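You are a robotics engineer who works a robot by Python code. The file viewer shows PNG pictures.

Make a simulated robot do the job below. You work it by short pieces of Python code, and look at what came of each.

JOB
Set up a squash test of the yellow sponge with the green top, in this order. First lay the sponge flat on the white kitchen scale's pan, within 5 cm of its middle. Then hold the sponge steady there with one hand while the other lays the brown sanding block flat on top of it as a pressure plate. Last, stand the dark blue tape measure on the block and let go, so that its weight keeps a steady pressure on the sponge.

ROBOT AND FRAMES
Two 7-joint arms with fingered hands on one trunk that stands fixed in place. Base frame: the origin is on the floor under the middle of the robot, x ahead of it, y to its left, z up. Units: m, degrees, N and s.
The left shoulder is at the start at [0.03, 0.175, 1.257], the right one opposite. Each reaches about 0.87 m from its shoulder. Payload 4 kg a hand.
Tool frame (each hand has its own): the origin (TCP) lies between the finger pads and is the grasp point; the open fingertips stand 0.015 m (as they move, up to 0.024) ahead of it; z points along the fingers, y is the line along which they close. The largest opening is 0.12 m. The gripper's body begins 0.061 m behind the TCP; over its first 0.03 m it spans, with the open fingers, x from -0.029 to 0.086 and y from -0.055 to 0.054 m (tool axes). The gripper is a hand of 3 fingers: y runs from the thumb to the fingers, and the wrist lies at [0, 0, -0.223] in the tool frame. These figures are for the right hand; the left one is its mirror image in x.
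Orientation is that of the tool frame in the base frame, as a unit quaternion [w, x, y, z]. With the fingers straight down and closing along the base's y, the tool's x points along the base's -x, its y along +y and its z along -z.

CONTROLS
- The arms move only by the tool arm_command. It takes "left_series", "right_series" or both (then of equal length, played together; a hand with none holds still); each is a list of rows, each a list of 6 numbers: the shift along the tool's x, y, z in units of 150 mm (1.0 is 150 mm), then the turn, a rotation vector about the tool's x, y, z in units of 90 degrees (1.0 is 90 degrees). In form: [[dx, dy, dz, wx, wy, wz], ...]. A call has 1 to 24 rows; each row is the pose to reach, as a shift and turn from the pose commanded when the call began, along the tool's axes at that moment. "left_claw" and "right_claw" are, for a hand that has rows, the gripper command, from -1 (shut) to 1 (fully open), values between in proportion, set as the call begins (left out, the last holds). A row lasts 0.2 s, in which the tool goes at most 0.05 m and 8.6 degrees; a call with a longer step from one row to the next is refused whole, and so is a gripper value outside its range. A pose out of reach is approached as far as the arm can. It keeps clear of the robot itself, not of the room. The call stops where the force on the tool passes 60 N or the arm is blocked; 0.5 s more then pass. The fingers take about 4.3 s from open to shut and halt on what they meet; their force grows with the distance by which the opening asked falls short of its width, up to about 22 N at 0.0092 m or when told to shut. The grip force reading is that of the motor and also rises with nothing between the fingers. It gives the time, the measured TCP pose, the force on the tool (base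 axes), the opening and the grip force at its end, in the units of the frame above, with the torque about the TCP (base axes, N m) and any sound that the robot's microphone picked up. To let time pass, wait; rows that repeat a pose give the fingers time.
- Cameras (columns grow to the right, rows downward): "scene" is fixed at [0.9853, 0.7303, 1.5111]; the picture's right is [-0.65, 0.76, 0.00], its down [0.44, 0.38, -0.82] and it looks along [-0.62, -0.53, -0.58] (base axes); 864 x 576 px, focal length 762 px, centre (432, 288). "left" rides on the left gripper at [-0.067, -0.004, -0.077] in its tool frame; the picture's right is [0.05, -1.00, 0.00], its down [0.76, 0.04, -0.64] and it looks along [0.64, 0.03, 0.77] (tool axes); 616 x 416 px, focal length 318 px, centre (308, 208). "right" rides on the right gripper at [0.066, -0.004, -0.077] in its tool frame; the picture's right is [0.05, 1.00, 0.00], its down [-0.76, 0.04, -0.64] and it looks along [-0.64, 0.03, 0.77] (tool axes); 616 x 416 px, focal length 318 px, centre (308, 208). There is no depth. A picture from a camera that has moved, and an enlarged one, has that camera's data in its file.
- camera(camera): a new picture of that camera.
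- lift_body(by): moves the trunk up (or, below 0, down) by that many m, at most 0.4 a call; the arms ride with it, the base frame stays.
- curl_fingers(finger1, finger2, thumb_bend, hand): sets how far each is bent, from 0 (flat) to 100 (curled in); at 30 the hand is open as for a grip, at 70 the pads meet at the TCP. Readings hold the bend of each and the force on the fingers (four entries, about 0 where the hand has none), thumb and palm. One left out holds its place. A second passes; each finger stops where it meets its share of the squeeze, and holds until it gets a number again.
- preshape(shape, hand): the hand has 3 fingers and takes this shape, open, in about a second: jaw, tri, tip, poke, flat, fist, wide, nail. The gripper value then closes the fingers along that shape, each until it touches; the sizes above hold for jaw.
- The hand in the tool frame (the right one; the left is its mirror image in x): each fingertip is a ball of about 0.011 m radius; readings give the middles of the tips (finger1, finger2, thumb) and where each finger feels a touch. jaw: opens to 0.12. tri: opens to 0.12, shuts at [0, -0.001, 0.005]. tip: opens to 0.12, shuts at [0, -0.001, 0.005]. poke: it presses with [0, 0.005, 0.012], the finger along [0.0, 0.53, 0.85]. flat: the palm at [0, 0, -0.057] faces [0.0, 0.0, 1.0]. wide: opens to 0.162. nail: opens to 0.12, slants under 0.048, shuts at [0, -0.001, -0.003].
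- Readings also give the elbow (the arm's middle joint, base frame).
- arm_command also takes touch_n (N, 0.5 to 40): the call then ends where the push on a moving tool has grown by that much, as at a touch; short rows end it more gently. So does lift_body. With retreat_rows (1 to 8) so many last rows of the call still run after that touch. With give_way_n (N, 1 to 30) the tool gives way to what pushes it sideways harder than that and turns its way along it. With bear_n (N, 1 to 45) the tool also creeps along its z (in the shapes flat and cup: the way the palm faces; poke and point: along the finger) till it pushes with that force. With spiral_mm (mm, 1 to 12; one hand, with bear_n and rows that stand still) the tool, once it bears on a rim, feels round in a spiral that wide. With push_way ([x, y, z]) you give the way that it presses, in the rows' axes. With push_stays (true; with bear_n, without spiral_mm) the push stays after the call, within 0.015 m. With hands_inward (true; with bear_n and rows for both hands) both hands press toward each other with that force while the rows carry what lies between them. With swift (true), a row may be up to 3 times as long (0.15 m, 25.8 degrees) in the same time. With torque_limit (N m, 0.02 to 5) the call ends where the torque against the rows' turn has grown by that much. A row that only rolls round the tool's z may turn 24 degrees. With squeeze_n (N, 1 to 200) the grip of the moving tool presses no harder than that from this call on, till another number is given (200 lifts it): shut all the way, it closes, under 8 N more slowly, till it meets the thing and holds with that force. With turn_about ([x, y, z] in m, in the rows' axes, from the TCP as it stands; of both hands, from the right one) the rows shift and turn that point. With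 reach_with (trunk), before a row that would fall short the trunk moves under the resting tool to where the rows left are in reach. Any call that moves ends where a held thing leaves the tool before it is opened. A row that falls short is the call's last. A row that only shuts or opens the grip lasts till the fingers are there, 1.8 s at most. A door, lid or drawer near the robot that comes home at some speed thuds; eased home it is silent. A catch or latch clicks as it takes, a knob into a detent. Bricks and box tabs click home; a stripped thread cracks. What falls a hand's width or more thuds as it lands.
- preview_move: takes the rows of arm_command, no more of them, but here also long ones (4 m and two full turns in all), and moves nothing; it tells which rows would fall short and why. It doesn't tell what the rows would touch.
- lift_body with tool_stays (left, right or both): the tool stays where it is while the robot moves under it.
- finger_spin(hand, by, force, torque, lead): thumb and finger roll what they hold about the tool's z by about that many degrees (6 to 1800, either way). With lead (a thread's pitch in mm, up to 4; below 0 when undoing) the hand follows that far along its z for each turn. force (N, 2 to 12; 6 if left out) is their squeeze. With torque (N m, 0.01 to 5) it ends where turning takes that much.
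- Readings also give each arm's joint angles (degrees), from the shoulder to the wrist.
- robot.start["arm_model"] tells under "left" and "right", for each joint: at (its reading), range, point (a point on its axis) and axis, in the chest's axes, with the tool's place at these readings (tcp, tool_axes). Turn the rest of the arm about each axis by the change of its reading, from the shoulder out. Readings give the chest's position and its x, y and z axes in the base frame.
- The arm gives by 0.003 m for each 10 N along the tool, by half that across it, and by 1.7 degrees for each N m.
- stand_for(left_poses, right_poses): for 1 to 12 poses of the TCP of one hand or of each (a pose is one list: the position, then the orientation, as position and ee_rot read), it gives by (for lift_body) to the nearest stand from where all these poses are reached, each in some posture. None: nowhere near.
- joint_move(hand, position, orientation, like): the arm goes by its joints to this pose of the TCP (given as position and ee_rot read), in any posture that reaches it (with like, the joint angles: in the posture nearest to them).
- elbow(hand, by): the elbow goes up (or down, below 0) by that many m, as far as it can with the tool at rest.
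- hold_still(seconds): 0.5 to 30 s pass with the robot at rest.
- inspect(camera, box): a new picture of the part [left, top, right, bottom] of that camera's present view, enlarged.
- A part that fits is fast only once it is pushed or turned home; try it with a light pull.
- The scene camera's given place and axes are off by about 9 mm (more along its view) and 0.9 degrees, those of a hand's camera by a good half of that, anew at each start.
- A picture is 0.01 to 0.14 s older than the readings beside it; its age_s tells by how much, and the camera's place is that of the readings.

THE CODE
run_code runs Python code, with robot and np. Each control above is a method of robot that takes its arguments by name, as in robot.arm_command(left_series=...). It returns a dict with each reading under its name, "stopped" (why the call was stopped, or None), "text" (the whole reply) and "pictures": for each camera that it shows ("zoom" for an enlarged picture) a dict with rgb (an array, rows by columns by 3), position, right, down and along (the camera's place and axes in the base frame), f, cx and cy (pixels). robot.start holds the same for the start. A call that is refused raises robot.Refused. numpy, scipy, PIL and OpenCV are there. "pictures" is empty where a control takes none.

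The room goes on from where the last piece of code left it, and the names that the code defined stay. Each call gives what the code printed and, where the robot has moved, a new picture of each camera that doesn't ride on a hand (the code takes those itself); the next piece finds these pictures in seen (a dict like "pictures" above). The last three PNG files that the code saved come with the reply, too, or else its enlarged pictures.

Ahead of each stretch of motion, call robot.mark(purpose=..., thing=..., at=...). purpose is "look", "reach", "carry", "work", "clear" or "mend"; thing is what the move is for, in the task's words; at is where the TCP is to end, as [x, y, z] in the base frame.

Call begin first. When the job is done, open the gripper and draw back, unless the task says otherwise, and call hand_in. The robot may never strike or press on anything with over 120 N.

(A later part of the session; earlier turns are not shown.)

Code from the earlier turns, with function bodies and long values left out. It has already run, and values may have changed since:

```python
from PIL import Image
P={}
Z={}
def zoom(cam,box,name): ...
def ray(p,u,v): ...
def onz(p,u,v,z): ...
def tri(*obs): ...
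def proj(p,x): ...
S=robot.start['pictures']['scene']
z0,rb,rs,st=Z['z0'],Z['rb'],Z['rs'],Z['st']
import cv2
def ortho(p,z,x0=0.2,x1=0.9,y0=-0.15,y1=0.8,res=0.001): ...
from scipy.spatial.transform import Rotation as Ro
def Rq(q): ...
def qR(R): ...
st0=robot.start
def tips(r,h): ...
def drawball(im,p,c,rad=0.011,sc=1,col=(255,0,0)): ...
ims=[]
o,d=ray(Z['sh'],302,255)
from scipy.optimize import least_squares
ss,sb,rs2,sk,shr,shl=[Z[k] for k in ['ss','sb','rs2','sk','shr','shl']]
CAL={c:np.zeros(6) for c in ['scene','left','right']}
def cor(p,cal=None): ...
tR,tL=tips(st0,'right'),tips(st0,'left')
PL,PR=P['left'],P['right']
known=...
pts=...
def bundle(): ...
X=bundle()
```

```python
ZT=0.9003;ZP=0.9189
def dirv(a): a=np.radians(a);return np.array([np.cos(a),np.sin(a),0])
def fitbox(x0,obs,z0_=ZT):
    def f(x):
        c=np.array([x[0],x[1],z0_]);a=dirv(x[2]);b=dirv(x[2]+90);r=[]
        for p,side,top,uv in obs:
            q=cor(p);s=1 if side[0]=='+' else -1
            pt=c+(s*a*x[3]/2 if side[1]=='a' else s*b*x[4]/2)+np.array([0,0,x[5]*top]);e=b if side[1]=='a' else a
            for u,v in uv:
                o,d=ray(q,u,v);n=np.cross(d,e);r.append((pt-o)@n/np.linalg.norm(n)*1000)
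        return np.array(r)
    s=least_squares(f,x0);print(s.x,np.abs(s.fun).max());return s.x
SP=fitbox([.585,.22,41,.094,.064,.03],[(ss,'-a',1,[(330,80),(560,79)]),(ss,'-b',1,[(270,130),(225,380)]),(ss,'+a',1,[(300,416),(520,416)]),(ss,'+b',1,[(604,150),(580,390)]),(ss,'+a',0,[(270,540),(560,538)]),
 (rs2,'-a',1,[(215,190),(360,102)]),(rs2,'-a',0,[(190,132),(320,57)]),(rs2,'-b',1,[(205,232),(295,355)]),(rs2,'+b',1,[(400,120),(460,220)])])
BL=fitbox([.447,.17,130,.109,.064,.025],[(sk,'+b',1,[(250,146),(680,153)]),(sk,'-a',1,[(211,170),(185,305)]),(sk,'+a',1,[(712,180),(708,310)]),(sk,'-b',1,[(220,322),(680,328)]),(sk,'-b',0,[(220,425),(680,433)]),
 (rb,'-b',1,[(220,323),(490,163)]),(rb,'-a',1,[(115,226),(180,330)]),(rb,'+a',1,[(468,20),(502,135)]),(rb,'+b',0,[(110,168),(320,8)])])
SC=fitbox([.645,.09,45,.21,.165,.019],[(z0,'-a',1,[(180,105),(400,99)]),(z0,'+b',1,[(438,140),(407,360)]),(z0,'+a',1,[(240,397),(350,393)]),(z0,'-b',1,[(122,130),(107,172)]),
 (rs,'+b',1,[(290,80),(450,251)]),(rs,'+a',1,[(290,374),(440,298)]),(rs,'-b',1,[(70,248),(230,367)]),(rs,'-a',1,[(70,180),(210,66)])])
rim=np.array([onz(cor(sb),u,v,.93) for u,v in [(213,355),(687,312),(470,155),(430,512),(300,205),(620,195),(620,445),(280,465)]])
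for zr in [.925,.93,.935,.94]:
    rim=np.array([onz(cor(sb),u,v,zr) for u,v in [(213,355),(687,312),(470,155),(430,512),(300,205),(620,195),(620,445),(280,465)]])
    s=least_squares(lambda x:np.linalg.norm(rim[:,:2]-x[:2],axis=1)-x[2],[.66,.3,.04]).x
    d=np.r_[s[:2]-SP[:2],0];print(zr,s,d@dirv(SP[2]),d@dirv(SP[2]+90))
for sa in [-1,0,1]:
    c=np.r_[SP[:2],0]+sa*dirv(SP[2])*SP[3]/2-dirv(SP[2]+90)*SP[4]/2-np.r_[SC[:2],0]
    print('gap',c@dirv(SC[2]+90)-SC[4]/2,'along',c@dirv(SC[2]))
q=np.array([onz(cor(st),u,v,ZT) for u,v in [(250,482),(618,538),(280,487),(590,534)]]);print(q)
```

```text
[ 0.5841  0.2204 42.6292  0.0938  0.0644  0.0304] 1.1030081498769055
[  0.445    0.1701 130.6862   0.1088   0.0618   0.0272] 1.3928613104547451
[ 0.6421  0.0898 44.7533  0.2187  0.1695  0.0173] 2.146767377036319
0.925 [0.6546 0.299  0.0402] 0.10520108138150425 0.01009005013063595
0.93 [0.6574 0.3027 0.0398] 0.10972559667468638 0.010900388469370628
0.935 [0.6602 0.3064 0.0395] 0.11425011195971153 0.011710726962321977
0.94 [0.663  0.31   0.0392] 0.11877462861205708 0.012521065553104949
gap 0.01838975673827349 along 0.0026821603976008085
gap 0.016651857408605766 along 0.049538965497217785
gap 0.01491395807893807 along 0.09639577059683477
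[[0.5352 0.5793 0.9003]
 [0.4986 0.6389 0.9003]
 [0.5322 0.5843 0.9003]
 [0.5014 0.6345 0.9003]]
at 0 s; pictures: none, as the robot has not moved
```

```python
from scipy.spatial.transform import Slerp
from scipy.interpolate import PchipInterpolator
UP=np.array([0,0,1.])
def ony(p,u,v,y): o,d=ray(cor(p),u,v);return o+d*(y-o[1])/d[1]
print('L cam cube',ony(shl,295,187,.405)-st0['left_position'])
print('R cam cube',ony(Z['sh'],517,171,.053)-st0['right_position'])
for y in [0,-.01,-.02]: print('R box',ony(Z['sh'],302,255,.0572+y)-st0['right_position'])
for n,uv,x in [('PIP',(542,409),.0262),('DIP',(559,489),.0252),('thumbj',(240,292),.013)]:
    o,d=ray(cor(shl),*uv);print(n,o+d*(.3344+x-o[0])/d[0]-st0['left_position'])
def Rdown(ydeg):
    y=dirv(ydeg);z=-UP;return np.array([np.cross(y,z),y,z]).T
def Rhold(a,th,rho):
    u=dirv(a);t=np.radians(th);z=np.sin(t)*u-np.cos(t)*UP;x=np.cos(t)*u+np.sin(t)*UP
    return np.array([x,np.cross(z,x),z]).T@Ro.from_euler('z',-rho,degrees=True).as_matrix()
CMD={h:(np.array(st0[h+'_position']),Rq(st0[h+'_ee_rot'])) for h in ['left','right']}
LAST=st0
def curve(start,wps,step=.035,ang=7.):
    ps=np.array([start[0]]+[w[0] for w in wps]);Rs=Ro.from_matrix([start[1]]+[w[1] for w in wps])
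    seg=[max(np.linalg.norm(ps[i+1]-ps[i])/(wps[i][2] if len(wps[i])>2 else step),np.degrees((Rs[i].inv()*Rs[i+1]).magnitude())/ang,1e-3) for i in range(len(wps))]
    t=np.r_[0,np.cumsum(seg)];fp=PchipInterpolator(t,ps);fr=Slerp(t,Rs)
    return t[-1],lambda s:(fp(min(s,1)*t[-1]),fr(min(s,1)*t[-1]).as_matrix())
def prof(n):
    w=np.ones(n)
    if n>=5: w[0]=w[-1]=.4;w[1]=w[-2]=.8
    return np.cumsum(w)/w.sum()
def torows(start,poses):
    p0,R0=start;rows=[];prev=np.zeros(3)
    for p,R in poses:
        rv=Ro.from_matrix(R0.T@R).as_rotvec();a=np.linalg.norm(rv)
        if a>1e-6:
            alt=rv*(1-2*np.pi/a)
            if np.linalg.norm(alt-prev)<np.linalg.norm(rv-prev): rv=alt
        prev=rv;rows.append([float(v) for v in np.r_[R0.T@(p-p0)/.15,np.degrees(rv)/90]])
    return rows
def plan(left=None,right=None,step=.035,ang=7.,n=None):
    cs={h:curve(CMD[h],w,step,ang) for h,w in [('left',left),('right',right)] if w}
    T=max(c[0] for c in cs.values());n=n or int(np.ceil(T+(1.6 if T>3.3 else 0)))
    poses={h:[c[1](s) for s in prof(n)] for h,c in cs.items()}
    return poses,{h+'_series':torows(CMD[h],poses[h]) for h in cs}
def show(r,hs=('left','right')):
    print('t',r['clock'],'stopped',r['stopped'],[l for l in r['text'].split('\n') if 'sound' in l.lower()])
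    for h in hs:
        print(h,{k[len(h)+1:]:v for k,v in r.items() if k.startswith(h+'_')})
def go(left=None,right=None,step=.035,ang=7.,n=None,**kw):
    global LAST
    poses,rows=plan(left,right,step,ang,n);r=robot.arm_command(**rows,**kw);LAST=r
    for h in poses:
        m=(np.array(r[h+'_position']),Rq(r[h+'_ee_rot']))
        CMD[h]=m if r['stopped'] or np.linalg.norm(m[0]-poses[h][-1][0])>.003 else poses[h][-1]
    show(r,list(poses));return r
AL=44.8;U=dirv(AL);V=dirv(AL+90);C=np.array([.635,.088,ZP])
a_s,b_s=dirv(SP[2]),dirv(SP[2]+90);cs_=np.array([SP[0],SP[1],0])
RS=Rdown(SP[2]+90);RH=Rhold(AL,63,9)
pH=C-.038*U+.028*UP;pPre=pH-.10*RH[:,2]
pA=cs_+.006*b_s+1.01*UP
poses,rows=plan(left=[(pA+[-.03,.02,.05],Rdown(SP[2]+85)),(pA,RS)],right=[(pPre,RH)],ang=7.8)
print(len(rows['left_series']),robot.preview_move(**rows)['text'])
seq=[(pA,RS),(cs_+.927*UP,RS),(cs_+.98*UP,RS),(C+.028*UP,Rdown(AL+90)),(C+.1*UP,Rdown(AL+90)),(np.array([.445,.17,1.0]),Rdown(40.7)),(np.array([.445,.17,.927]),Rdown(40.7)),(np.array([.5,.2,1.03]),Rdown(70)),(C+.018*U+.1*UP,Rdown(AL+90)),(C+.018*U+.057*UP,Rdown(AL+90))]
print(robot.preview_move(left_series=torows(CMD['left'],seq),right_series=torows(CMD['right'],[(pPre,RH)]*6+[(pH,RH)]*5))['text'])
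```

```text
L cam cube [ 0.0771 -0.0041  0.0952]
R cam cube [-0.0779 -0.0042  0.0947]
R box [0.0406 0.     0.092 ]
R box [ 0.0332 -0.01    0.0874]
R box [ 0.0258 -0.02    0.0828]
PIP [0.0262 0.0572 0.0292]
DIP [0.0252 0.0668 0.006 ]
thumbj [ 0.013  -0.0561  0.028 ]
19 every row is in reach
left fingertips at the last pose, as now bent (base frame): [[0.543, 0.288, 1.004], [0.521, 0.268, 1.004], [0.629, 0.173, 1.006]]
right fingertips at the last pose, as now bent (base frame): [[0.603, -0.038, 1.013], [0.597, -0.051, 0.987], [0.493, 0.047, 0.981]]
Traceback (most recent call last):
  File "code10", line 60, in <module>
    print(robot.preview_move(left_series=torows(CMD['left'],seq),right_series=torows(CMD['right'],[(pPre,RH)]*6+[(pH,RH)]*5))['text'])
          ~~~~~~~~~~~~~~~~~~^^^^^^^^^^^^^^^^^^^^^^^^^^^^^^^^^^^^^^^^^^^^^^^^^^^^^^^^^^^^^^^^^^^^^^^^^^^^^^^^^^^^^^^^^^^^^^^^^
Refused: give rows for one hand, or as many for the one as for the other
at 0 s; pictures: scene
```

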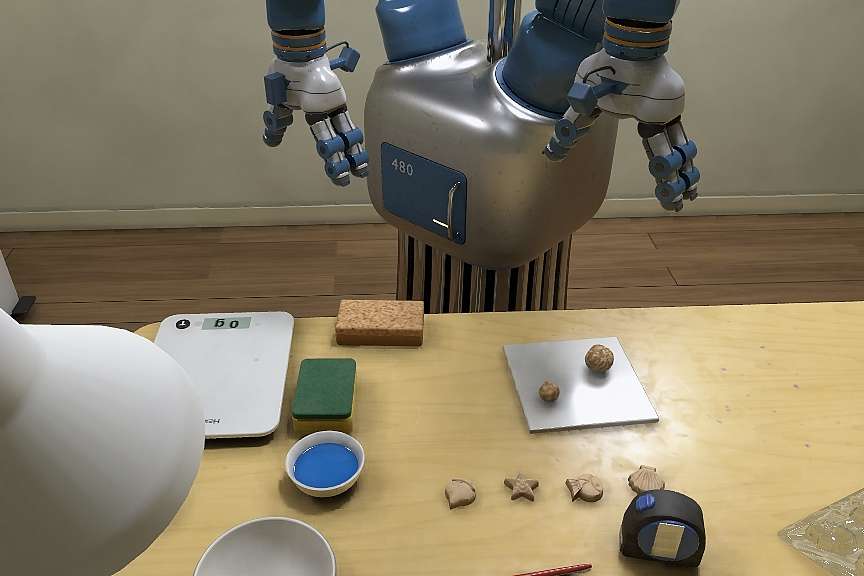

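```python
print(robot.preview_move(left_series=torows(CMD['left'],seq),right_series=torows(CMD['right'],[(pPre,RH)]*7+[(pH,RH)]*3))['text'])
print(robot.stand_for(left_poses=[list(map(float,list(p)+qR(R))) for p,R in seq]+[[.505,.6,.96]+list(map(float,qR(Rdown(31.6))))]))
```

```text
every row is in reach
left fingertips at the last pose, as now bent (base frame): [[0.608, 0.163, 0.97], [0.587, 0.142, 0.97], [0.698, 0.051, 0.972]]
right fingertips at the last pose, as now bent (base frame): [[0.666, 0.025, 0.968], [0.66, 0.012, 0.942], [0.556, 0.11, 0.936]]
{'stopped': None, 'text': 'by: None', 'by': None, 'pictures': {}}
at 0 s; pictures: scene
```

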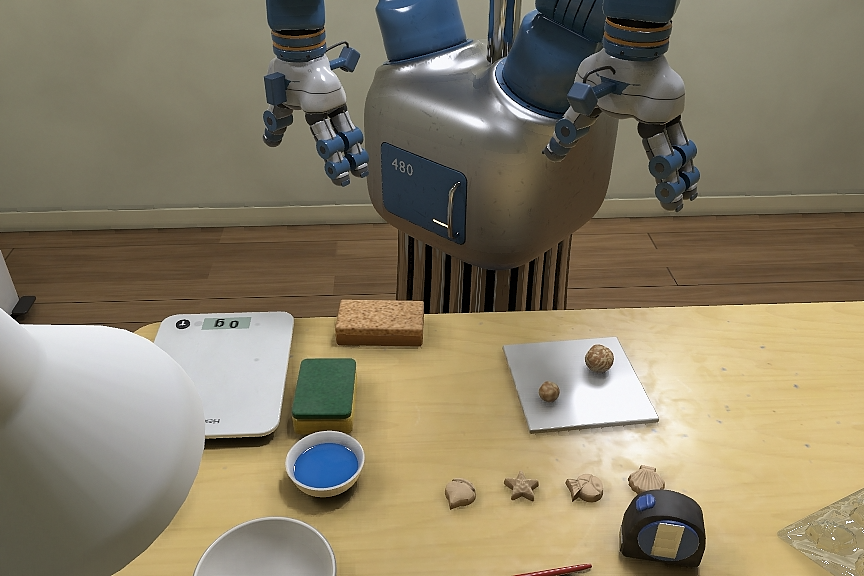

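```python
def claw(o): return float(o/.06-1)
def mark(purpose,thing,at): robot.mark(purpose=purpose,thing=thing,at=[round(float(v),4) for v in at])
def cam(c,name,sc=2):
    p=robot.camera(camera=c)['pictures'][c];p['cam']=c;Z[name]=p
    Image.fromarray(cv2.resize(p['rgb'],None,fx=sc,fy=sc,interpolation=cv2.INTER_CUBIC)).save(name+'.png');return p
def zoom(c,box,name):
    p=robot.inspect(camera=c,box=box)['pictures']['zoom'];p['cam']=c;Z[name]=p
    Image.fromarray(p['rgb']).save(name+'.png');return p
pA=cs_+.006*b_s+.985*UP
mark('reach','yellow sponge with the green top',cs_+.012*b_s+.928*UP)
r1=go(left=[(pA+[-.035,.025,.065],Rdown(SP[2]+84)),(pA,RS,.025)],right=[(pPre,RH)],ang=7.8,left_claw=claw(.085),right_claw=claw(.095))
L1=cam('left','L1');R1=cam('right','R1');S1=zoom('scene',[190,250,460,430],'S1')
```

```text
t 4.5 stopped None []
left {'position': [0.579, 0.2267, 0.9829], 'ee_rot': [-0.002, -0.365, 0.931, 0.0], 'wrist_force': [-0.3, 0.2, 0.1], 'torque': [0.0, 0.0, -0.02], 'opening': 0.0848, 'gripper_force': 0.0, 'shape': 'jaw', 'bend': [42.0, 42.0, 42.0], 'finger forces': [0.0, 0.0, 0.0, 0.0, 0.1, 0.1], 'fingertips': [[-0.0153, 0.0511, 0.0056], [0.0153, 0.0522, 0.0054], [0.0003, -0.0541, 0.0037]], 'joint angles': [-1.9, 58.6, -15.2, 74.1, -9.7, 46.7, 133.4], 'elbow': [0.3321, 0.2211, 1.3921]}
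right {'position': [0.545, -0.0019, 0.9931], 'ee_rot': [-0.16, 0.76, 0.385, 0.498], 'wrist_force': [0.4, -0.6, 0.1], 'torque': [0.04, -0.01, -0.02], 'opening': 0.0951, 'gripper_force': 0.0, 'shape': 'jaw', 'bend': [38.0, 38.0, 38.0], 'finger forces': [0.1, 0.0, 0.0, 0.0, 0.1, 0.1], 'fingertips': [[0.0155, 0.0576, 0.0048], [-0.015, 0.059, 0.0054], [0.0, -0.0593, 0.0017]], 'joint angles': [49.8, 83.5, 54.3, 114.3, 10.6, -24.9, -28.4], 'elbow': [0.2644, -0.4018, 1.1917]}
at 4 s; pictures: scene, L1.png, R1.png, S1.png
```

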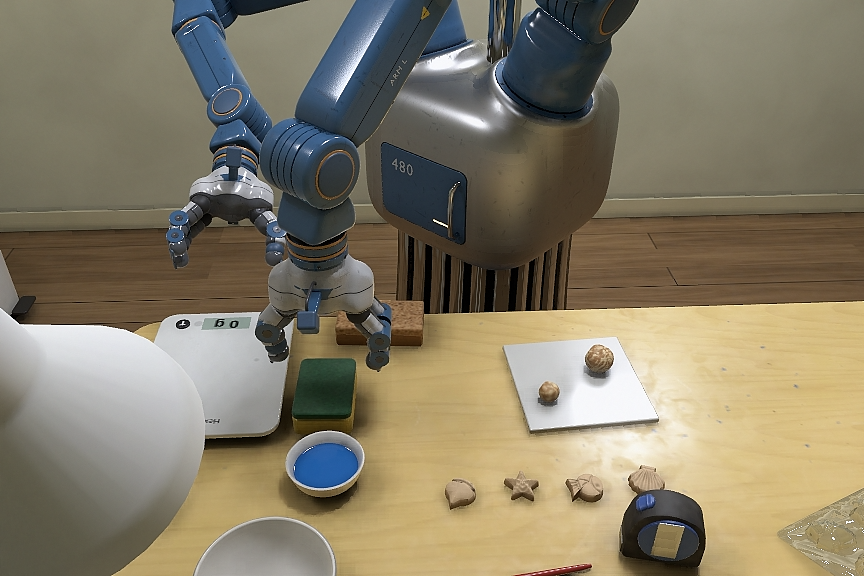

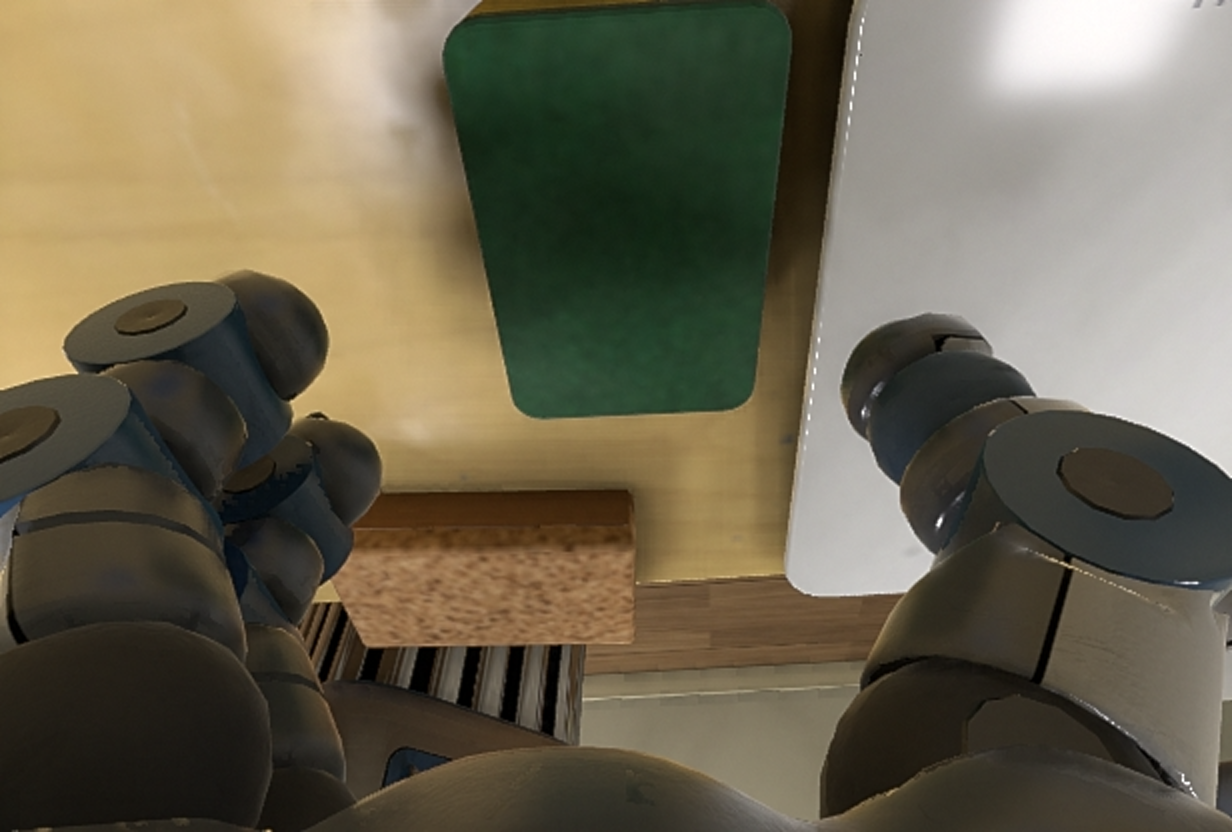

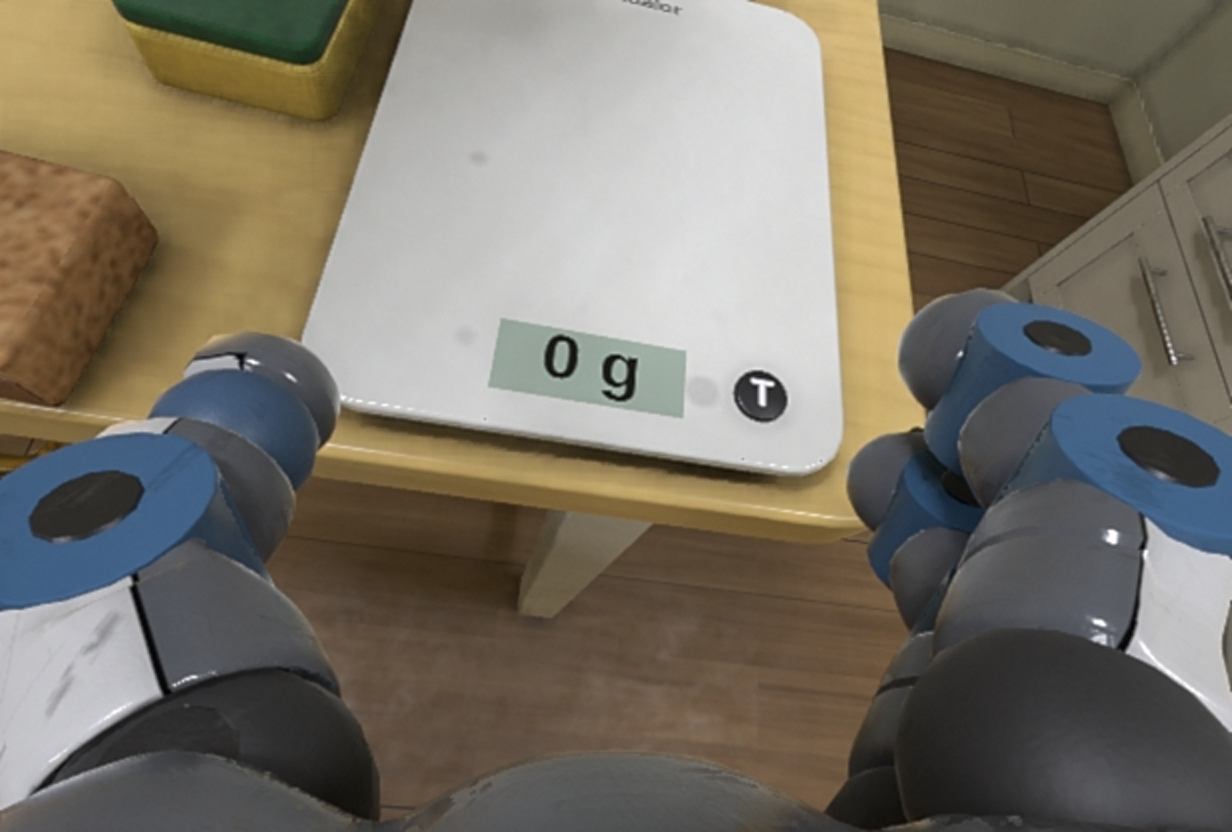

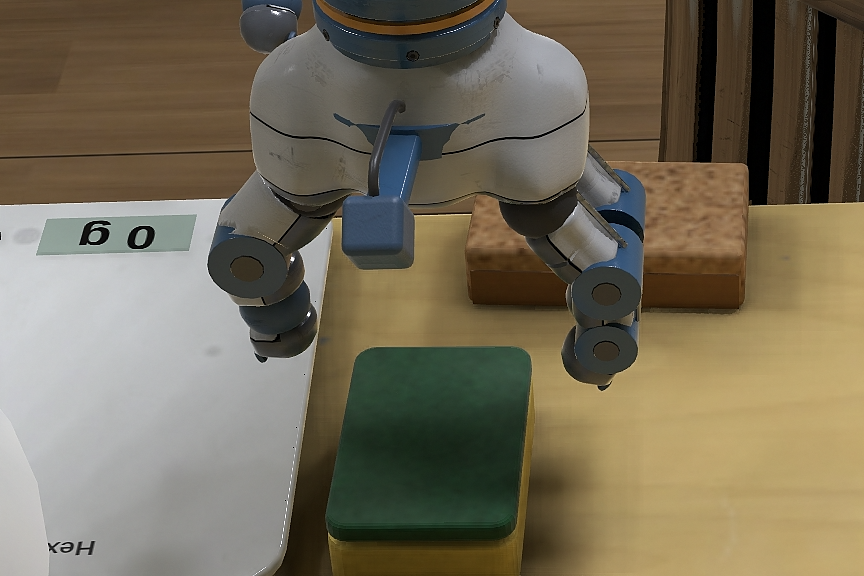

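```python
def sil(p,c,rad=.011):
    o=np.array(p['position']);d=c-o;L=np.linalg.norm(d);d/=L
    a=np.cross(d,[0.3,0.5,0.1]);a/=np.linalg.norm(a);b=np.cross(d,a);t=np.tan(np.arcsin(rad/L))
    return np.array([proj(p,o+d+t*(a*np.cos(an)+b*np.sin(an))) for an in np.linspace(0,6.283,90)])
def addtip(p,c,side,edge,top,th):
    q=cor(p);s=sil(q,c);m=proj(q,c);e=s[:,0].min() if side=='l' else s[:,0].max()
    d=np.array([edge/2-e,top/2-s[:,1].min()]);print(d);known.append((p,*(m+d),c,0))
tl,tr=tips(r1,'left'),tips(r1,'right')
addtip(L1,tl[2],'l',841,314,1);addtip(L1,tl[0],'r',329,271,0);addtip(L1,tl[1],'r',382,418,0)
addtip(R1,tr[2],'r',340,333,1);addtip(R1,tr[0],'l',899,289,0);addtip(R1,tr[1],'l',847,433,0)
for u,v,c in [(286,326,tl[2]),(592,354,tl[0]),(267,27,tr[2])]: print(proj(cor(S1),c),u,v);known.append((S1,u,v,c,0))
for n,p,u,v in [('T',R1,761,396),('d1',R1,488,387),('d2',R1,501,319),('d3',R1,686,351),('spot',R1,478,158),('tspot',L1,789,439)]:
    print(n,2*proj(cor(p),X[n]),u,v);pts[n][1].append((p,u/2,v/2))
pts['ts3']=('tab',[(sk,480,449),(L1,230.5,239)])
X=bundle()
print(L1['position'],np.array(r1['left_position'])+Rq(r1['left_ee_rot'])@(Rq(st0['left_ee_rot']).T@(PL['position']-st0['left_position'])),CMD['left'][0],pA,r1['chest position'],r1['chest axes'])
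```

```text
[ 6.1703 -3.4961]
[7.1235 3.5808]
[7.8746 1.1777]
[ 2.1655 -7.651 ]
[-0.3131 -1.9614]
[-3.2068  0.4748]
[286.5036 329.4459] 286 326
[592.2938 360.443 ] 592 354
[270.5051  24.5286] 267 27
T [767.0596 405.8504] 761 396
d1 [493.6714 395.0531] 488 387
d2 [505.893  326.7916] 501 319
d3 [692.2101 357.1183] 686 351
spot [484.6435 164.2293] 478 158
tspot [782.7354 444.6962] 789 439
scene [ 0.     -0.0029 -0.0095  0.0032 -0.0037 -0.0134]
left [ 0.0041  0.0017 -0.0022 -0.0085  0.0002  0.0103]
right [ 0.0002 -0.0018 -0.0053 -0.0003  0.0056 -0.0074]
cost 46.451981532391834 thumb,levels [0.0012 0.9194 0.9005 0.9037] max 2.7025638144620556
[0.6322 0.2682 1.0583] [0.6308 0.2711 1.0582] [0.579  0.2267 0.9829] [0.58   0.2248 0.985 ] [-0.0004, -0.0007, 1.256] [[1.0, 0.0, -0.0003], [0.0, 1.0, -0.0001], [0.0003, 0.0001, 1.0]]
at 4 s; pictures: none, as the robot has not moved
```

```python
rc=robot.camera(camera='left');print(rc['text'])
OFF={h:(Rq(st0[h+'_ee_rot']).T@(P[h]['position']-st0[h+'_position']),Rq(st0[h+'_ee_rot']).T@np.array([P[h]['right'],P[h]['down'],P[h]['along']]).T) for h in ['left','right']}
def posefrom(p):
    o,M=OFF[p['cam']];R=Ro.from_matrix(np.array([p['right'],p['down'],p['along']]).T@M.T).as_matrix();return p['position']-R@o,R
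print(OFF)
for p in [L1,R1]:
    a,R=posefrom(p);print(a,np.array(qR(R)))
print(pA,np.array(qR(RS)),pPre,np.array(qR(RH)))
```

```text
taken
{'left': (array([-0.0679, -0.0025, -0.0756]), array([[ 0.0538,  0.7642,  0.6427],
       [-0.9985,  0.0416,  0.0341],
       [-0.0007, -0.6437,  0.7653]])), 'right': (array([ 0.0663, -0.0043, -0.0772]), array([[ 0.0537, -0.7648, -0.642 ],
       [ 0.9985,  0.0408,  0.0349],
       [-0.0005, -0.643 ,  0.7659]]))}
[0.5804 0.2239 0.9829] [-0.0019 -0.3645  0.9312  0.0004]
[ 0.5448 -0.0023  0.9938] [-0.1601  0.7602  0.3848  0.4984]
[0.58   0.2248 0.985 ] [-0.     -0.3635  0.9316  0.    ] [ 0.5448 -0.0016  0.9923] [-0.1606  0.7604  0.3858  0.4972]
at 4 s; pictures: none, as the robot has not moved
```

```python
ZT=.9005;ZP=.9194
OFF['left']=(np.array([-.067,-.004,-.077]),OFF['left'][1])
pl,Rl=posefrom(L1);print(pl)
def ab(x): d=x-cs_;return np.array([d@a_s,d@b_s,x[2]])
print('tcp',ab(pl),ab(np.array(r1['left_position'])))
for n,z,uv in [('right side',.9305,[(786,100),(756,370)]),('left side',.9305,[(451,100),(507,385)]),('near',.9305,[(560,418),(710,412)]),('far',.9305,[(520,16),(740,5)]),('scale',.918,[(841,100),(815,300),(792,500)])]:
    print(n,[ab(onz(cor(L1),u/2,v/2,z)) for u,v in uv])
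print('scale edge R',[ab(onz(cor(R1),u/2,v/2,.918)) for u,v in [(400,35),(310,320)]])
SP2=fitbox(SP,[(ss,'-a',1,[(330,80),(560,79)]),(ss,'-b',1,[(270,130),(225,380)]),(ss,'+a',1,[(300,416),(520,416)]),(ss,'+b',1,[(604,150),(580,390)]),(ss,'+a',0,[(270,540),(560,538)]),
 (rs2,'-a',1,[(215,190),(360,102)]),(rs2,'-a',0,[(190,132),(320,57)]),(rs2,'-b',1,[(205,232),(295,355)]),(rs2,'+b',1,[(400,120),(460,220)]),
 (L1,'-b',1,[(393,50),(378,185)]),(L1,'+b',1,[(225.5,50),(253.5,192)]),(L1,'-a',1,[(280,209),(355,206)]),(L1,'+a',1,[(260,8),(370,2.5)]),(R1,'-a',0,[(90,44),(150,59)])],ZT)
```

```text
[0.58   0.2256 0.9815]
tcp [0.0005 0.0066 0.9815] [0.0006 0.0081 0.9829]
right side [array([ 0.0323, -0.0324,  0.9305]), array([-0.0315, -0.0321,  0.9305])]
left side [array([0.0362, 0.031 , 0.9305]), array([-0.0322,  0.0321,  0.9305])]
near [array([-0.0444,  0.0197,  0.9305]), array([-0.0449, -0.0209,  0.9305])]
far [array([0.0489, 0.0158, 0.9305]), array([ 0.0482, -0.0227,  0.9305])]
scale [array([ 0.0282, -0.0468,  0.918 ]), array([-0.0194, -0.0483,  0.918 ]), array([-0.0963, -0.0516,  0.918 ])]
scale edge R [array([-0.0106, -0.048 ,  0.918 ]), array([-0.1323, -0.0548,  0.918 ])]
[ 0.5849  0.2217 42.3966  0.0934  0.0642  0.0301] 1.528215204019405
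at 4 s; pictures: none, as the robot has not moved
```

```python
CMD['left']=(np.array([.5796,.2257,.9825]),RS)
def sp(a,b,z): return cs_+a*a_s+b*b_s+z*UP
mark('reach','yellow sponge with the green top',sp(.002,.020,.921))
r2=go(left=[(sp(.002,.006,.946),RS,.02),(sp(.002,.009,.9385),RS,.007),(sp(.002,.0225,.9375),RS,.006)])
L2=cam('left','L2');S2=zoom('scene',[235,320,415,440],'S2')
```

```text
t 6.3 stopped None []
left {'position': [0.5714, 0.2387, 0.9396], 'ee_rot': [-0.002, -0.365, 0.931, 0.0], 'wrist_force': [0.8, -0.6, 0.2], 'torque': [-0.02, 0.02, -0.01], 'opening': 0.0849, 'gripper_force': 0.1, 'shape': 'jaw', 'bend': [42.0, 42.0, 42.0], 'finger forces': [0.0, 0.1, 0.0, 0.1, 0.0, 0.0], 'fingertips': [[-0.0153, 0.0511, 0.0056], [0.0153, 0.0522, 0.0054], [-0.0001, -0.0535, 0.0038]], 'joint angles': [1.5, 62.2, -14.1, 74.4, -11.1, 42.0, 133.0], 'elbow': [0.34, 0.2348, 1.3678]}
at 6 s; pictures: scene, L2.png, S2.png
```

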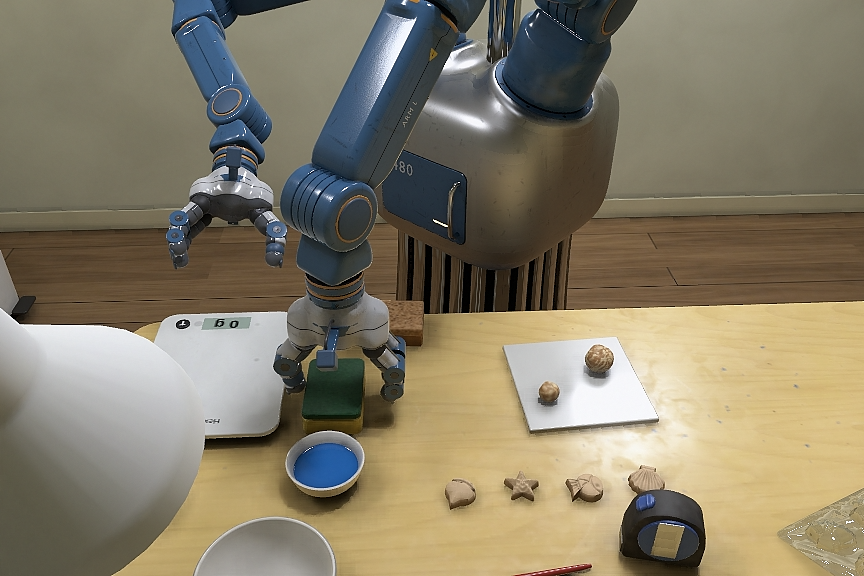

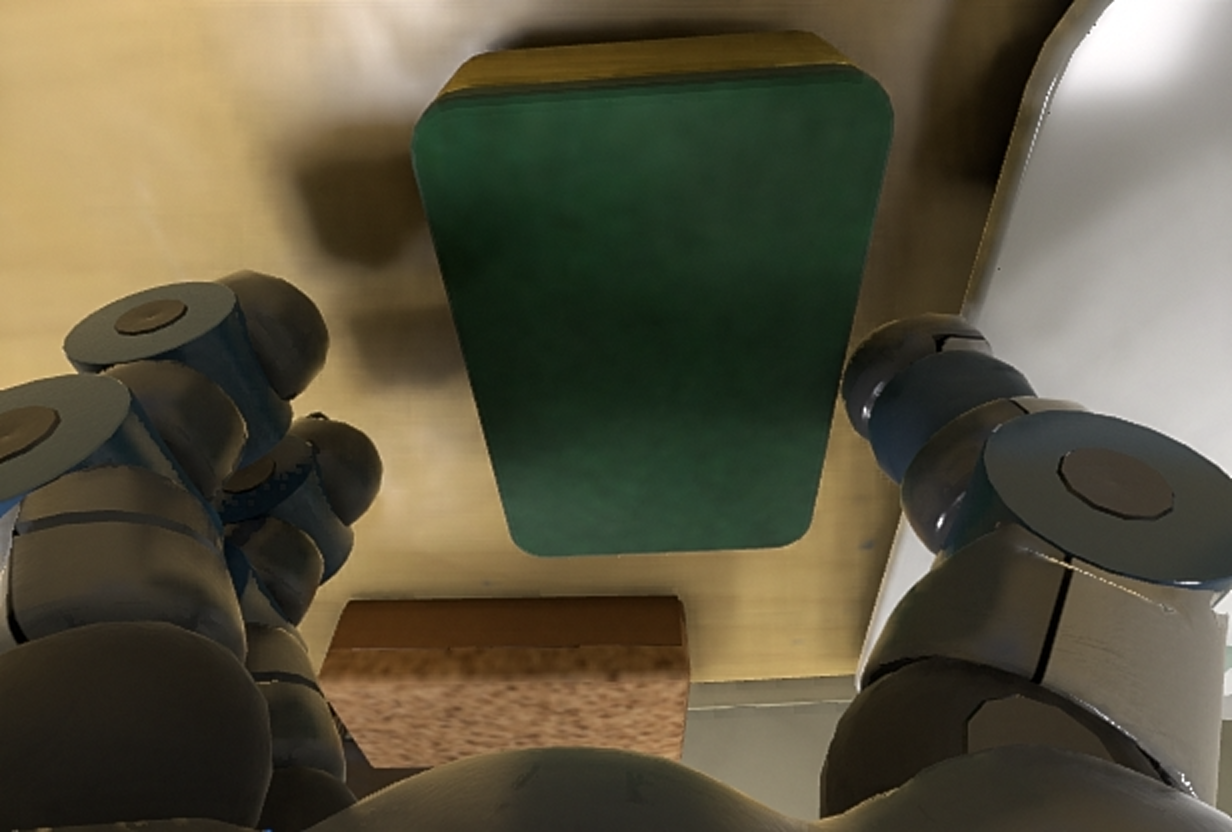

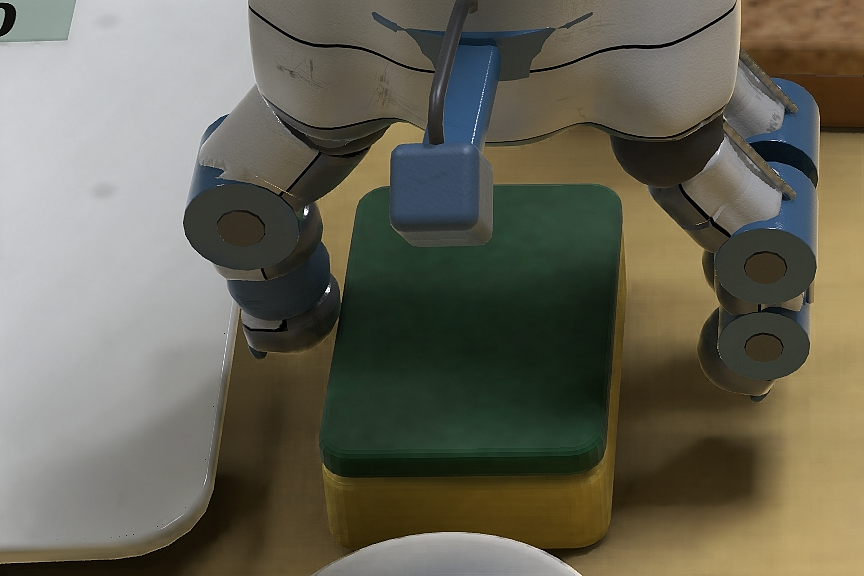

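```python
r=go(left=[(sp(.002,.021,.934),RS,.006),(sp(.002,.0205,.9215),RS,.006)],touch_n=5)
if not r['stopped']:
    r3=go(left=[CMD['left']],n=1,left_claw=-1,squeeze_n=6)
L3=cam('left','L3');S3=zoom('scene',[235,320,415,440],'S3')
```

```text
t 7.5 stopped None []
left {'position': [0.5723, 0.2374, 0.922], 'ee_rot': [-0.002, -0.365, 0.931, 0.0], 'wrist_force': [0.3, -0.5, 0.4], 'torque': [0.01, 0.01, 0.02], 'opening': 0.0849, 'gripper_force': 0.1, 'shape': 'jaw', 'bend': [42.0, 42.0, 42.0], 'finger forces': [0.0, 0.0, 0.0, 0.0, 0.0, 0.1], 'fingertips': [[-0.0153, 0.0511, 0.0056], [0.0153, 0.0522, 0.0054], [-0.0001, -0.0535, 0.0038]], 'joint angles': [2.0, 64.5, -14.1, 73.0, -10.9, 41.1, 133.0], 'elbow': [0.3471, 0.2338, 1.3578]}
t 11.6 stopped None []
left {'position': [0.5724, 0.237, 0.9223], 'ee_rot': [-0.002, -0.365, 0.931, 0.0], 'wrist_force': [1.0, -1.0, 0.9], 'mean force': [-0.17, 0.1, 0.37], 'torque': [-0.02, -0.04, 0.03], 'opening': 0.0401, 'gripper_force': 6.4, 'shape': 'jaw', 'bend': [73.0, 73.0, 45.0], 'finger forces': [0.1, 0.0, 0.0, 0.0, 0.1, 0.0], 'fingertips': [[-0.0147, 0.0144, 0.005], [0.0148, 0.0128, 0.005], [-0.0002, -0.049, 0.0033]], 'joint angles': [2.0, 64.4, -14.1, 73.1, -10.9, 41.1, 133.0], 'elbow': [0.3471, 0.2338, 1.3578]}
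at 12 s; pictures: scene, L3.png, S3.png
```

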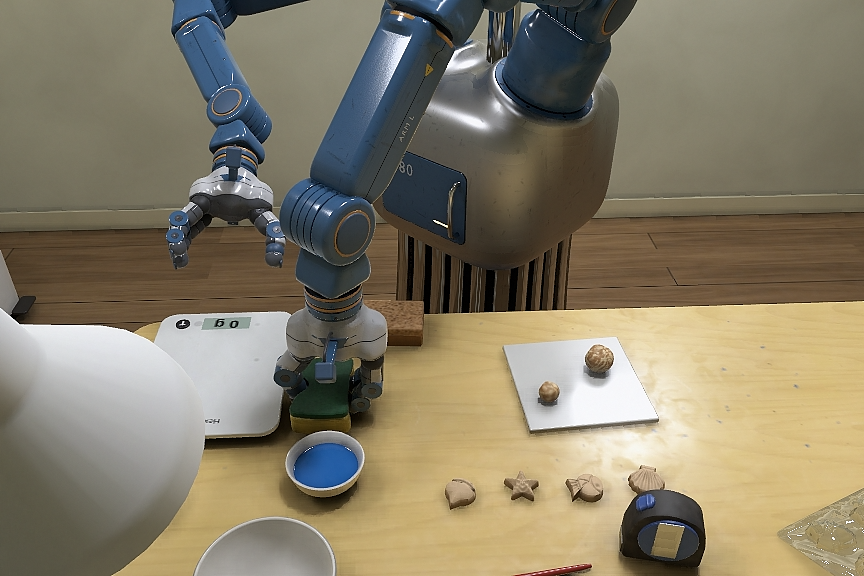

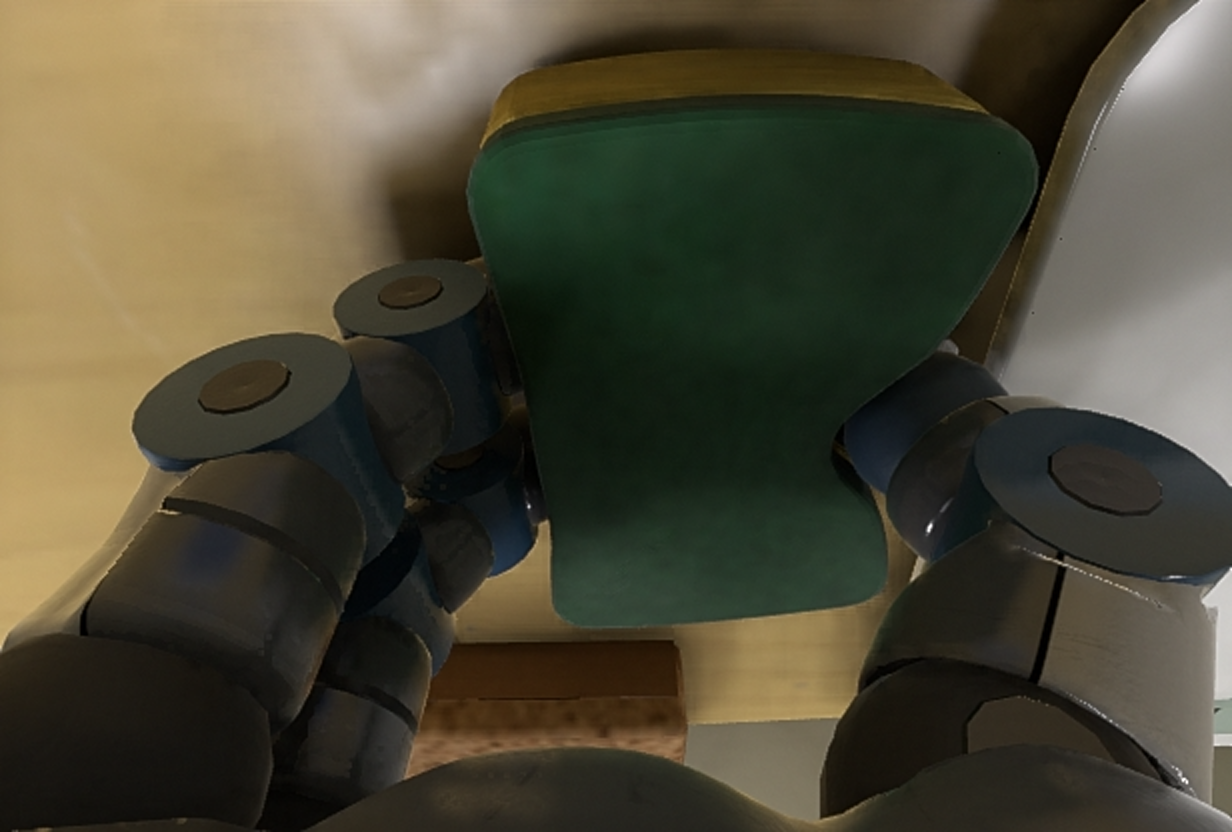

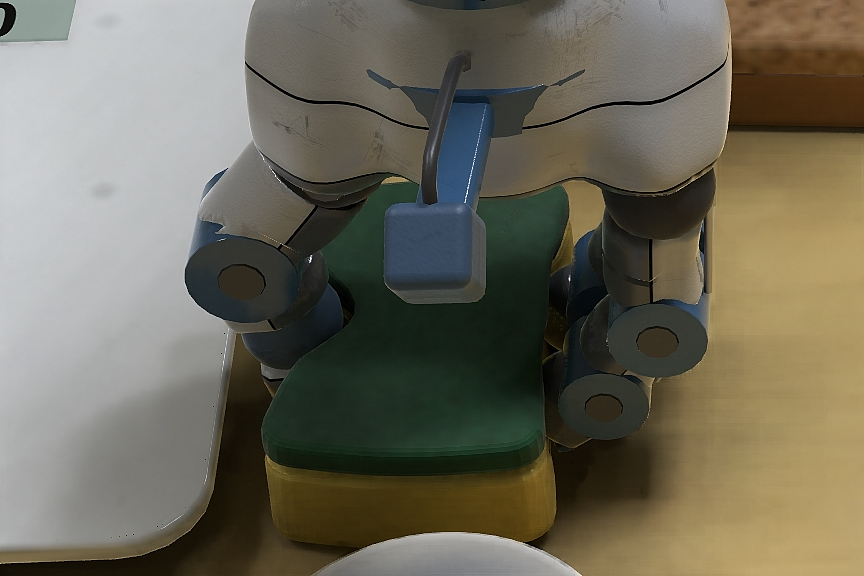

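```python
C=np.array([.636,.088,ZP]);RA=Rdown(AL+90)
p0=CMD['left'][0];pS=C+.020*V;pS[2]=p0[2]+ZP-ZT
mark('carry','yellow sponge with the green top',pS)
r4=go(left=[(p0+.032*UP,RS,.018),((p0+pS)/2+.048*UP,Rdown(AL+89),.03),(pS+.018*UP,RA,.028),(pS,RA,.007)])
L4=cam('left','L4');R4=cam('right','R4');S4=zoom('scene',[130,290,340,430],'S4')
```

```text
t 14.4 stopped None []
left {'position': [0.6231, 0.1028, 0.9425], 'ee_rot': [-0.001, -0.381, 0.925, -0.002], 'wrist_force': [-0.8, 0.6, 1.1], 'torque': [0.0, -0.01, 0.01], 'opening': 0.0395, 'gripper_force': 5.9, 'shape': 'jaw', 'bend': [73.0, 72.0, 46.0], 'finger forces': [0.1, 0.1, 0.0, 0.0, 0.1, 0.1], 'fingertips': [[-0.0147, 0.0144, 0.005], [0.0155, 0.015, 0.0046], [-0.0001, -0.048, 0.003]], 'joint angles': [-9.2, 75.4, -13.1, 53.7, -8.8, 53.5, 145.9], 'elbow': [0.3567, 0.1498, 1.3204]}
at 14 s; pictures: scene, L4.png, R4.png, S4.png
```

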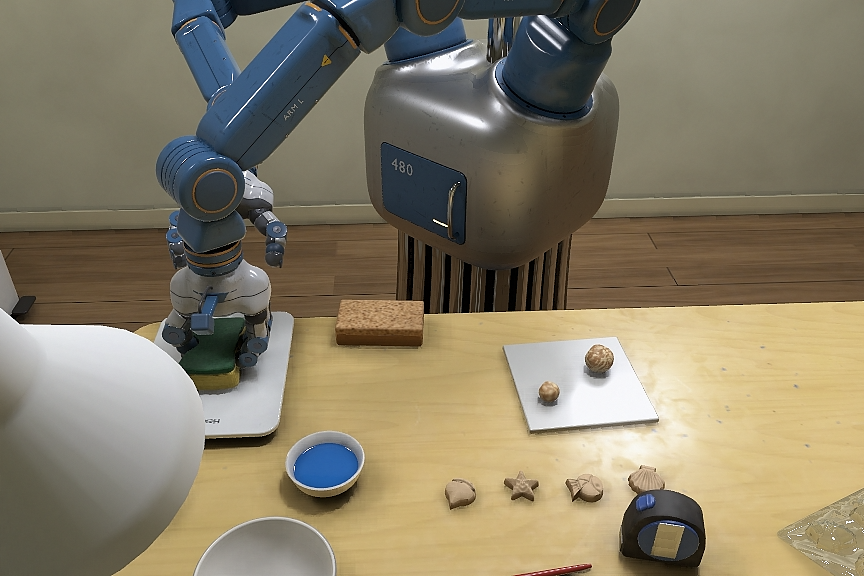

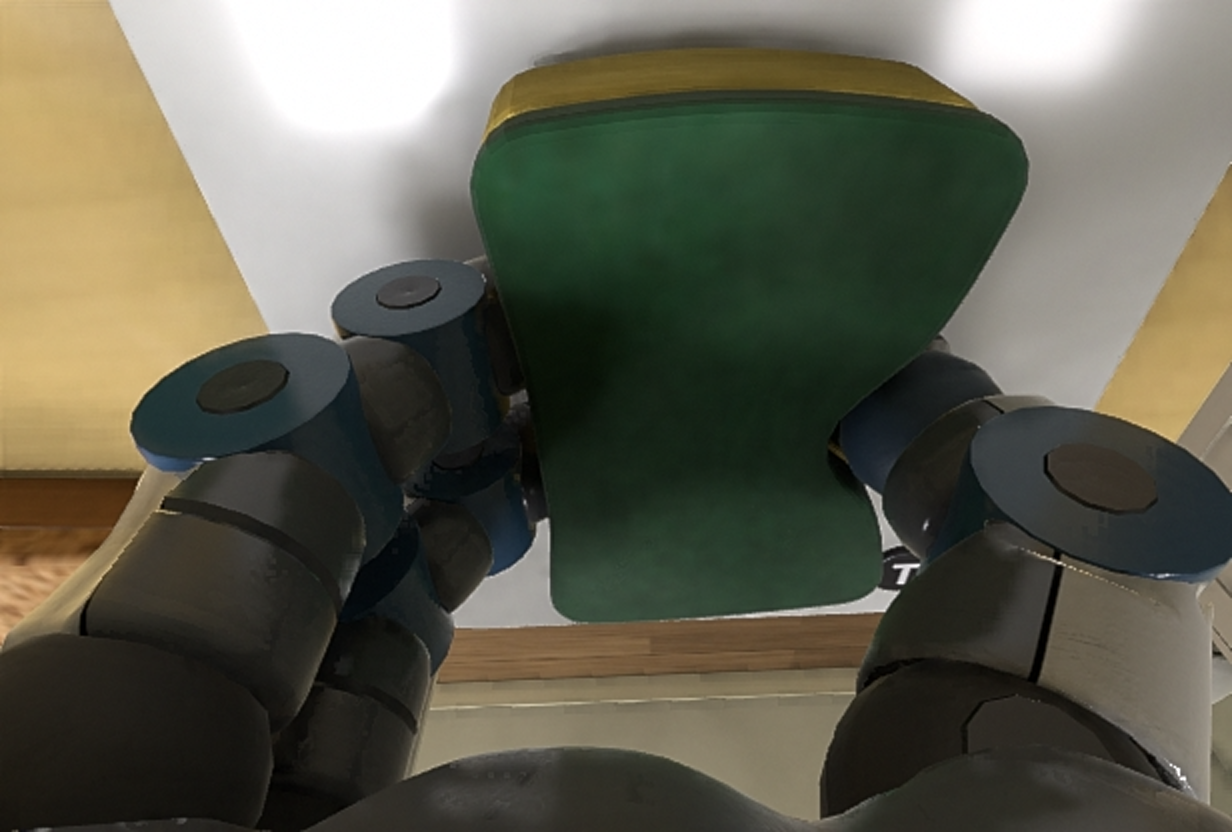

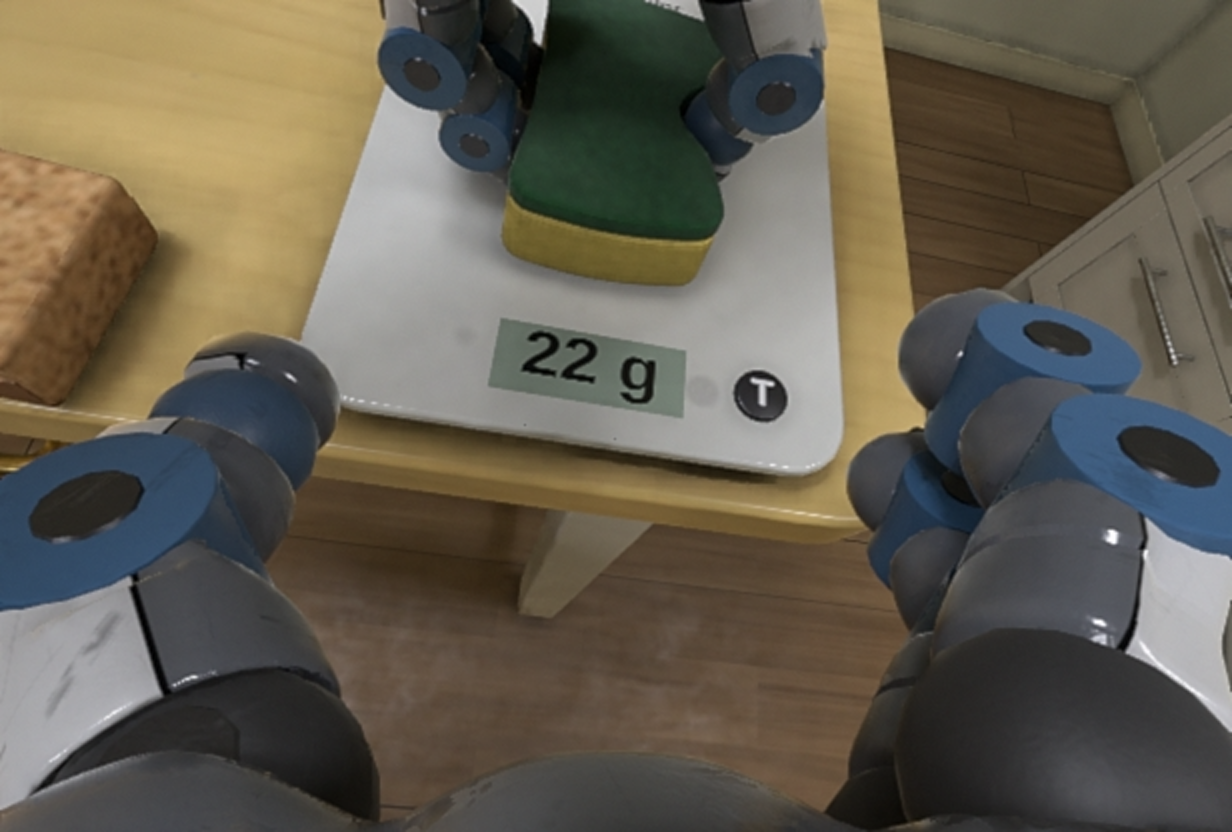

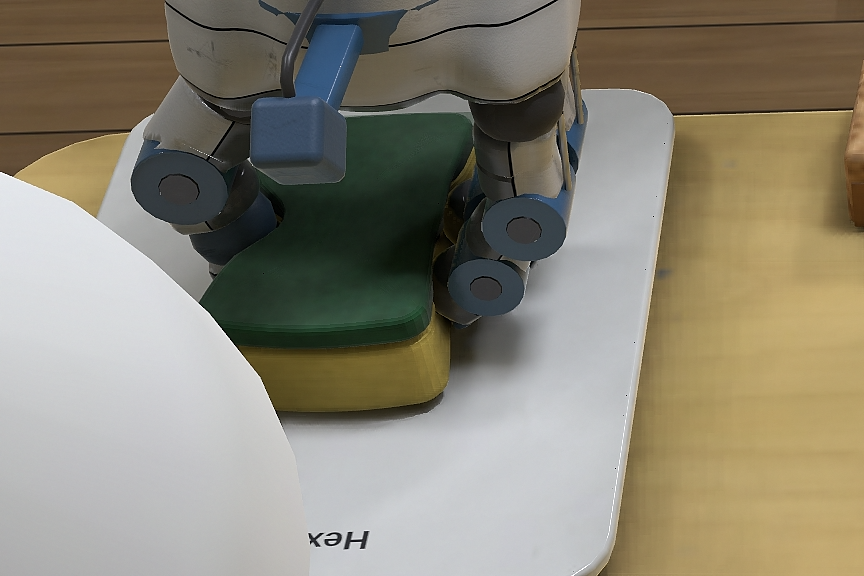

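```python
blobs=[(sk,'+b',1,[(250,146),(680,153)]),(sk,'-a',1,[(211,170),(185,305)]),(sk,'+a',1,[(712,180),(708,310)]),(sk,'-b',1,[(220,322),(680,328)]),(sk,'-b',0,[(220,425),(680,433)]),
 (rb,'-b',1,[(220,323),(490,163)]),(rb,'-a',1,[(115,226),(180,330)]),(rb,'+a',1,[(468,20),(502,135)]),(rb,'+b',0,[(110,168),(320,8)])]
BL=fitbox(BL,blobs,ZT)
cb=np.array([BL[0],BL[1],0]);RB=Rdown(BL[2]-90);gb=cb-.010*dirv(BL[2])
mark('clear','yellow sponge with the green top',pS-.008*V+.04*UP)
r=go(left=[CMD['left']],n=1,left_claw=claw(.102))
mark('reach','brown sanding block',gb+.921*UP)
r5=go(left=[(pS-.006*V+.012*UP,RA,.012),(pS-.008*V+.045*UP,RA,.025),(np.array([.55,.155,1.02]),Rdown(90)),(gb+.985*UP,RB)],ang=7.8)
L5=cam('left','L5');R5=cam('right','R5');S5=zoom('scene',[130,290,340,430],'S5')
```

```text
[  0.4451   0.1712 130.8164   0.1088   0.0619   0.0272] 1.3019655968486314
t 15.3 stopped None []
left {'position': [0.6231, 0.1029, 0.9426], 'ee_rot': [-0.001, -0.381, 0.925, -0.002], 'wrist_force': [0.2, -1.0, 0.2], 'mean force': [0.02, -0.07, -0.02], 'torque': [-0.01, -0.01, 0.01], 'opening': 0.103, 'gripper_force': 0.2, 'shape': 'jaw', 'bend': [37.0, 36.0, 36.0], 'finger forces': [0.0, 0.1, 0.0, 0.1, 0.0, 0.0], 'fingertips': [[-0.0152, 0.0607, 0.0047], [0.0146, 0.0618, 0.0049], [-0.0002, -0.0639, 0.0032]], 'joint angles': [-9.2, 75.4, -13.1, 53.8, -8.8, 53.5, 145.9], 'elbow': [0.3567, 0.1498, 1.3204]}
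t 19.2 stopped None []
left {'position': [0.4521, 0.1624, 0.988], 'ee_rot': [-0.001, 0.418, 0.909, 0.0], 'wrist_force': [0.1, -0.5, 0.4], 'torque': [-0.04, -0.01, 0.03], 'opening': 0.1027, 'gripper_force': 0.1, 'shape': 'jaw', 'bend': [36.0, 36.0, 36.0], 'finger forces': [0.1, 0.0, 0.0, 0.0, 0.0, 0.0], 'fingertips': [[-0.0149, 0.0617, 0.0051], [0.0148, 0.0618, 0.005], [-0.0002, -0.0639, 0.0032]], 'joint angles': [-0.6, 43.9, -1.6, 110.4, -38.5, 31.3, 74.2], 'elbow': [0.2858, 0.2465, 1.4577]}
at 19 s; pictures: scene, L5.png, R5.png, S5.png
```

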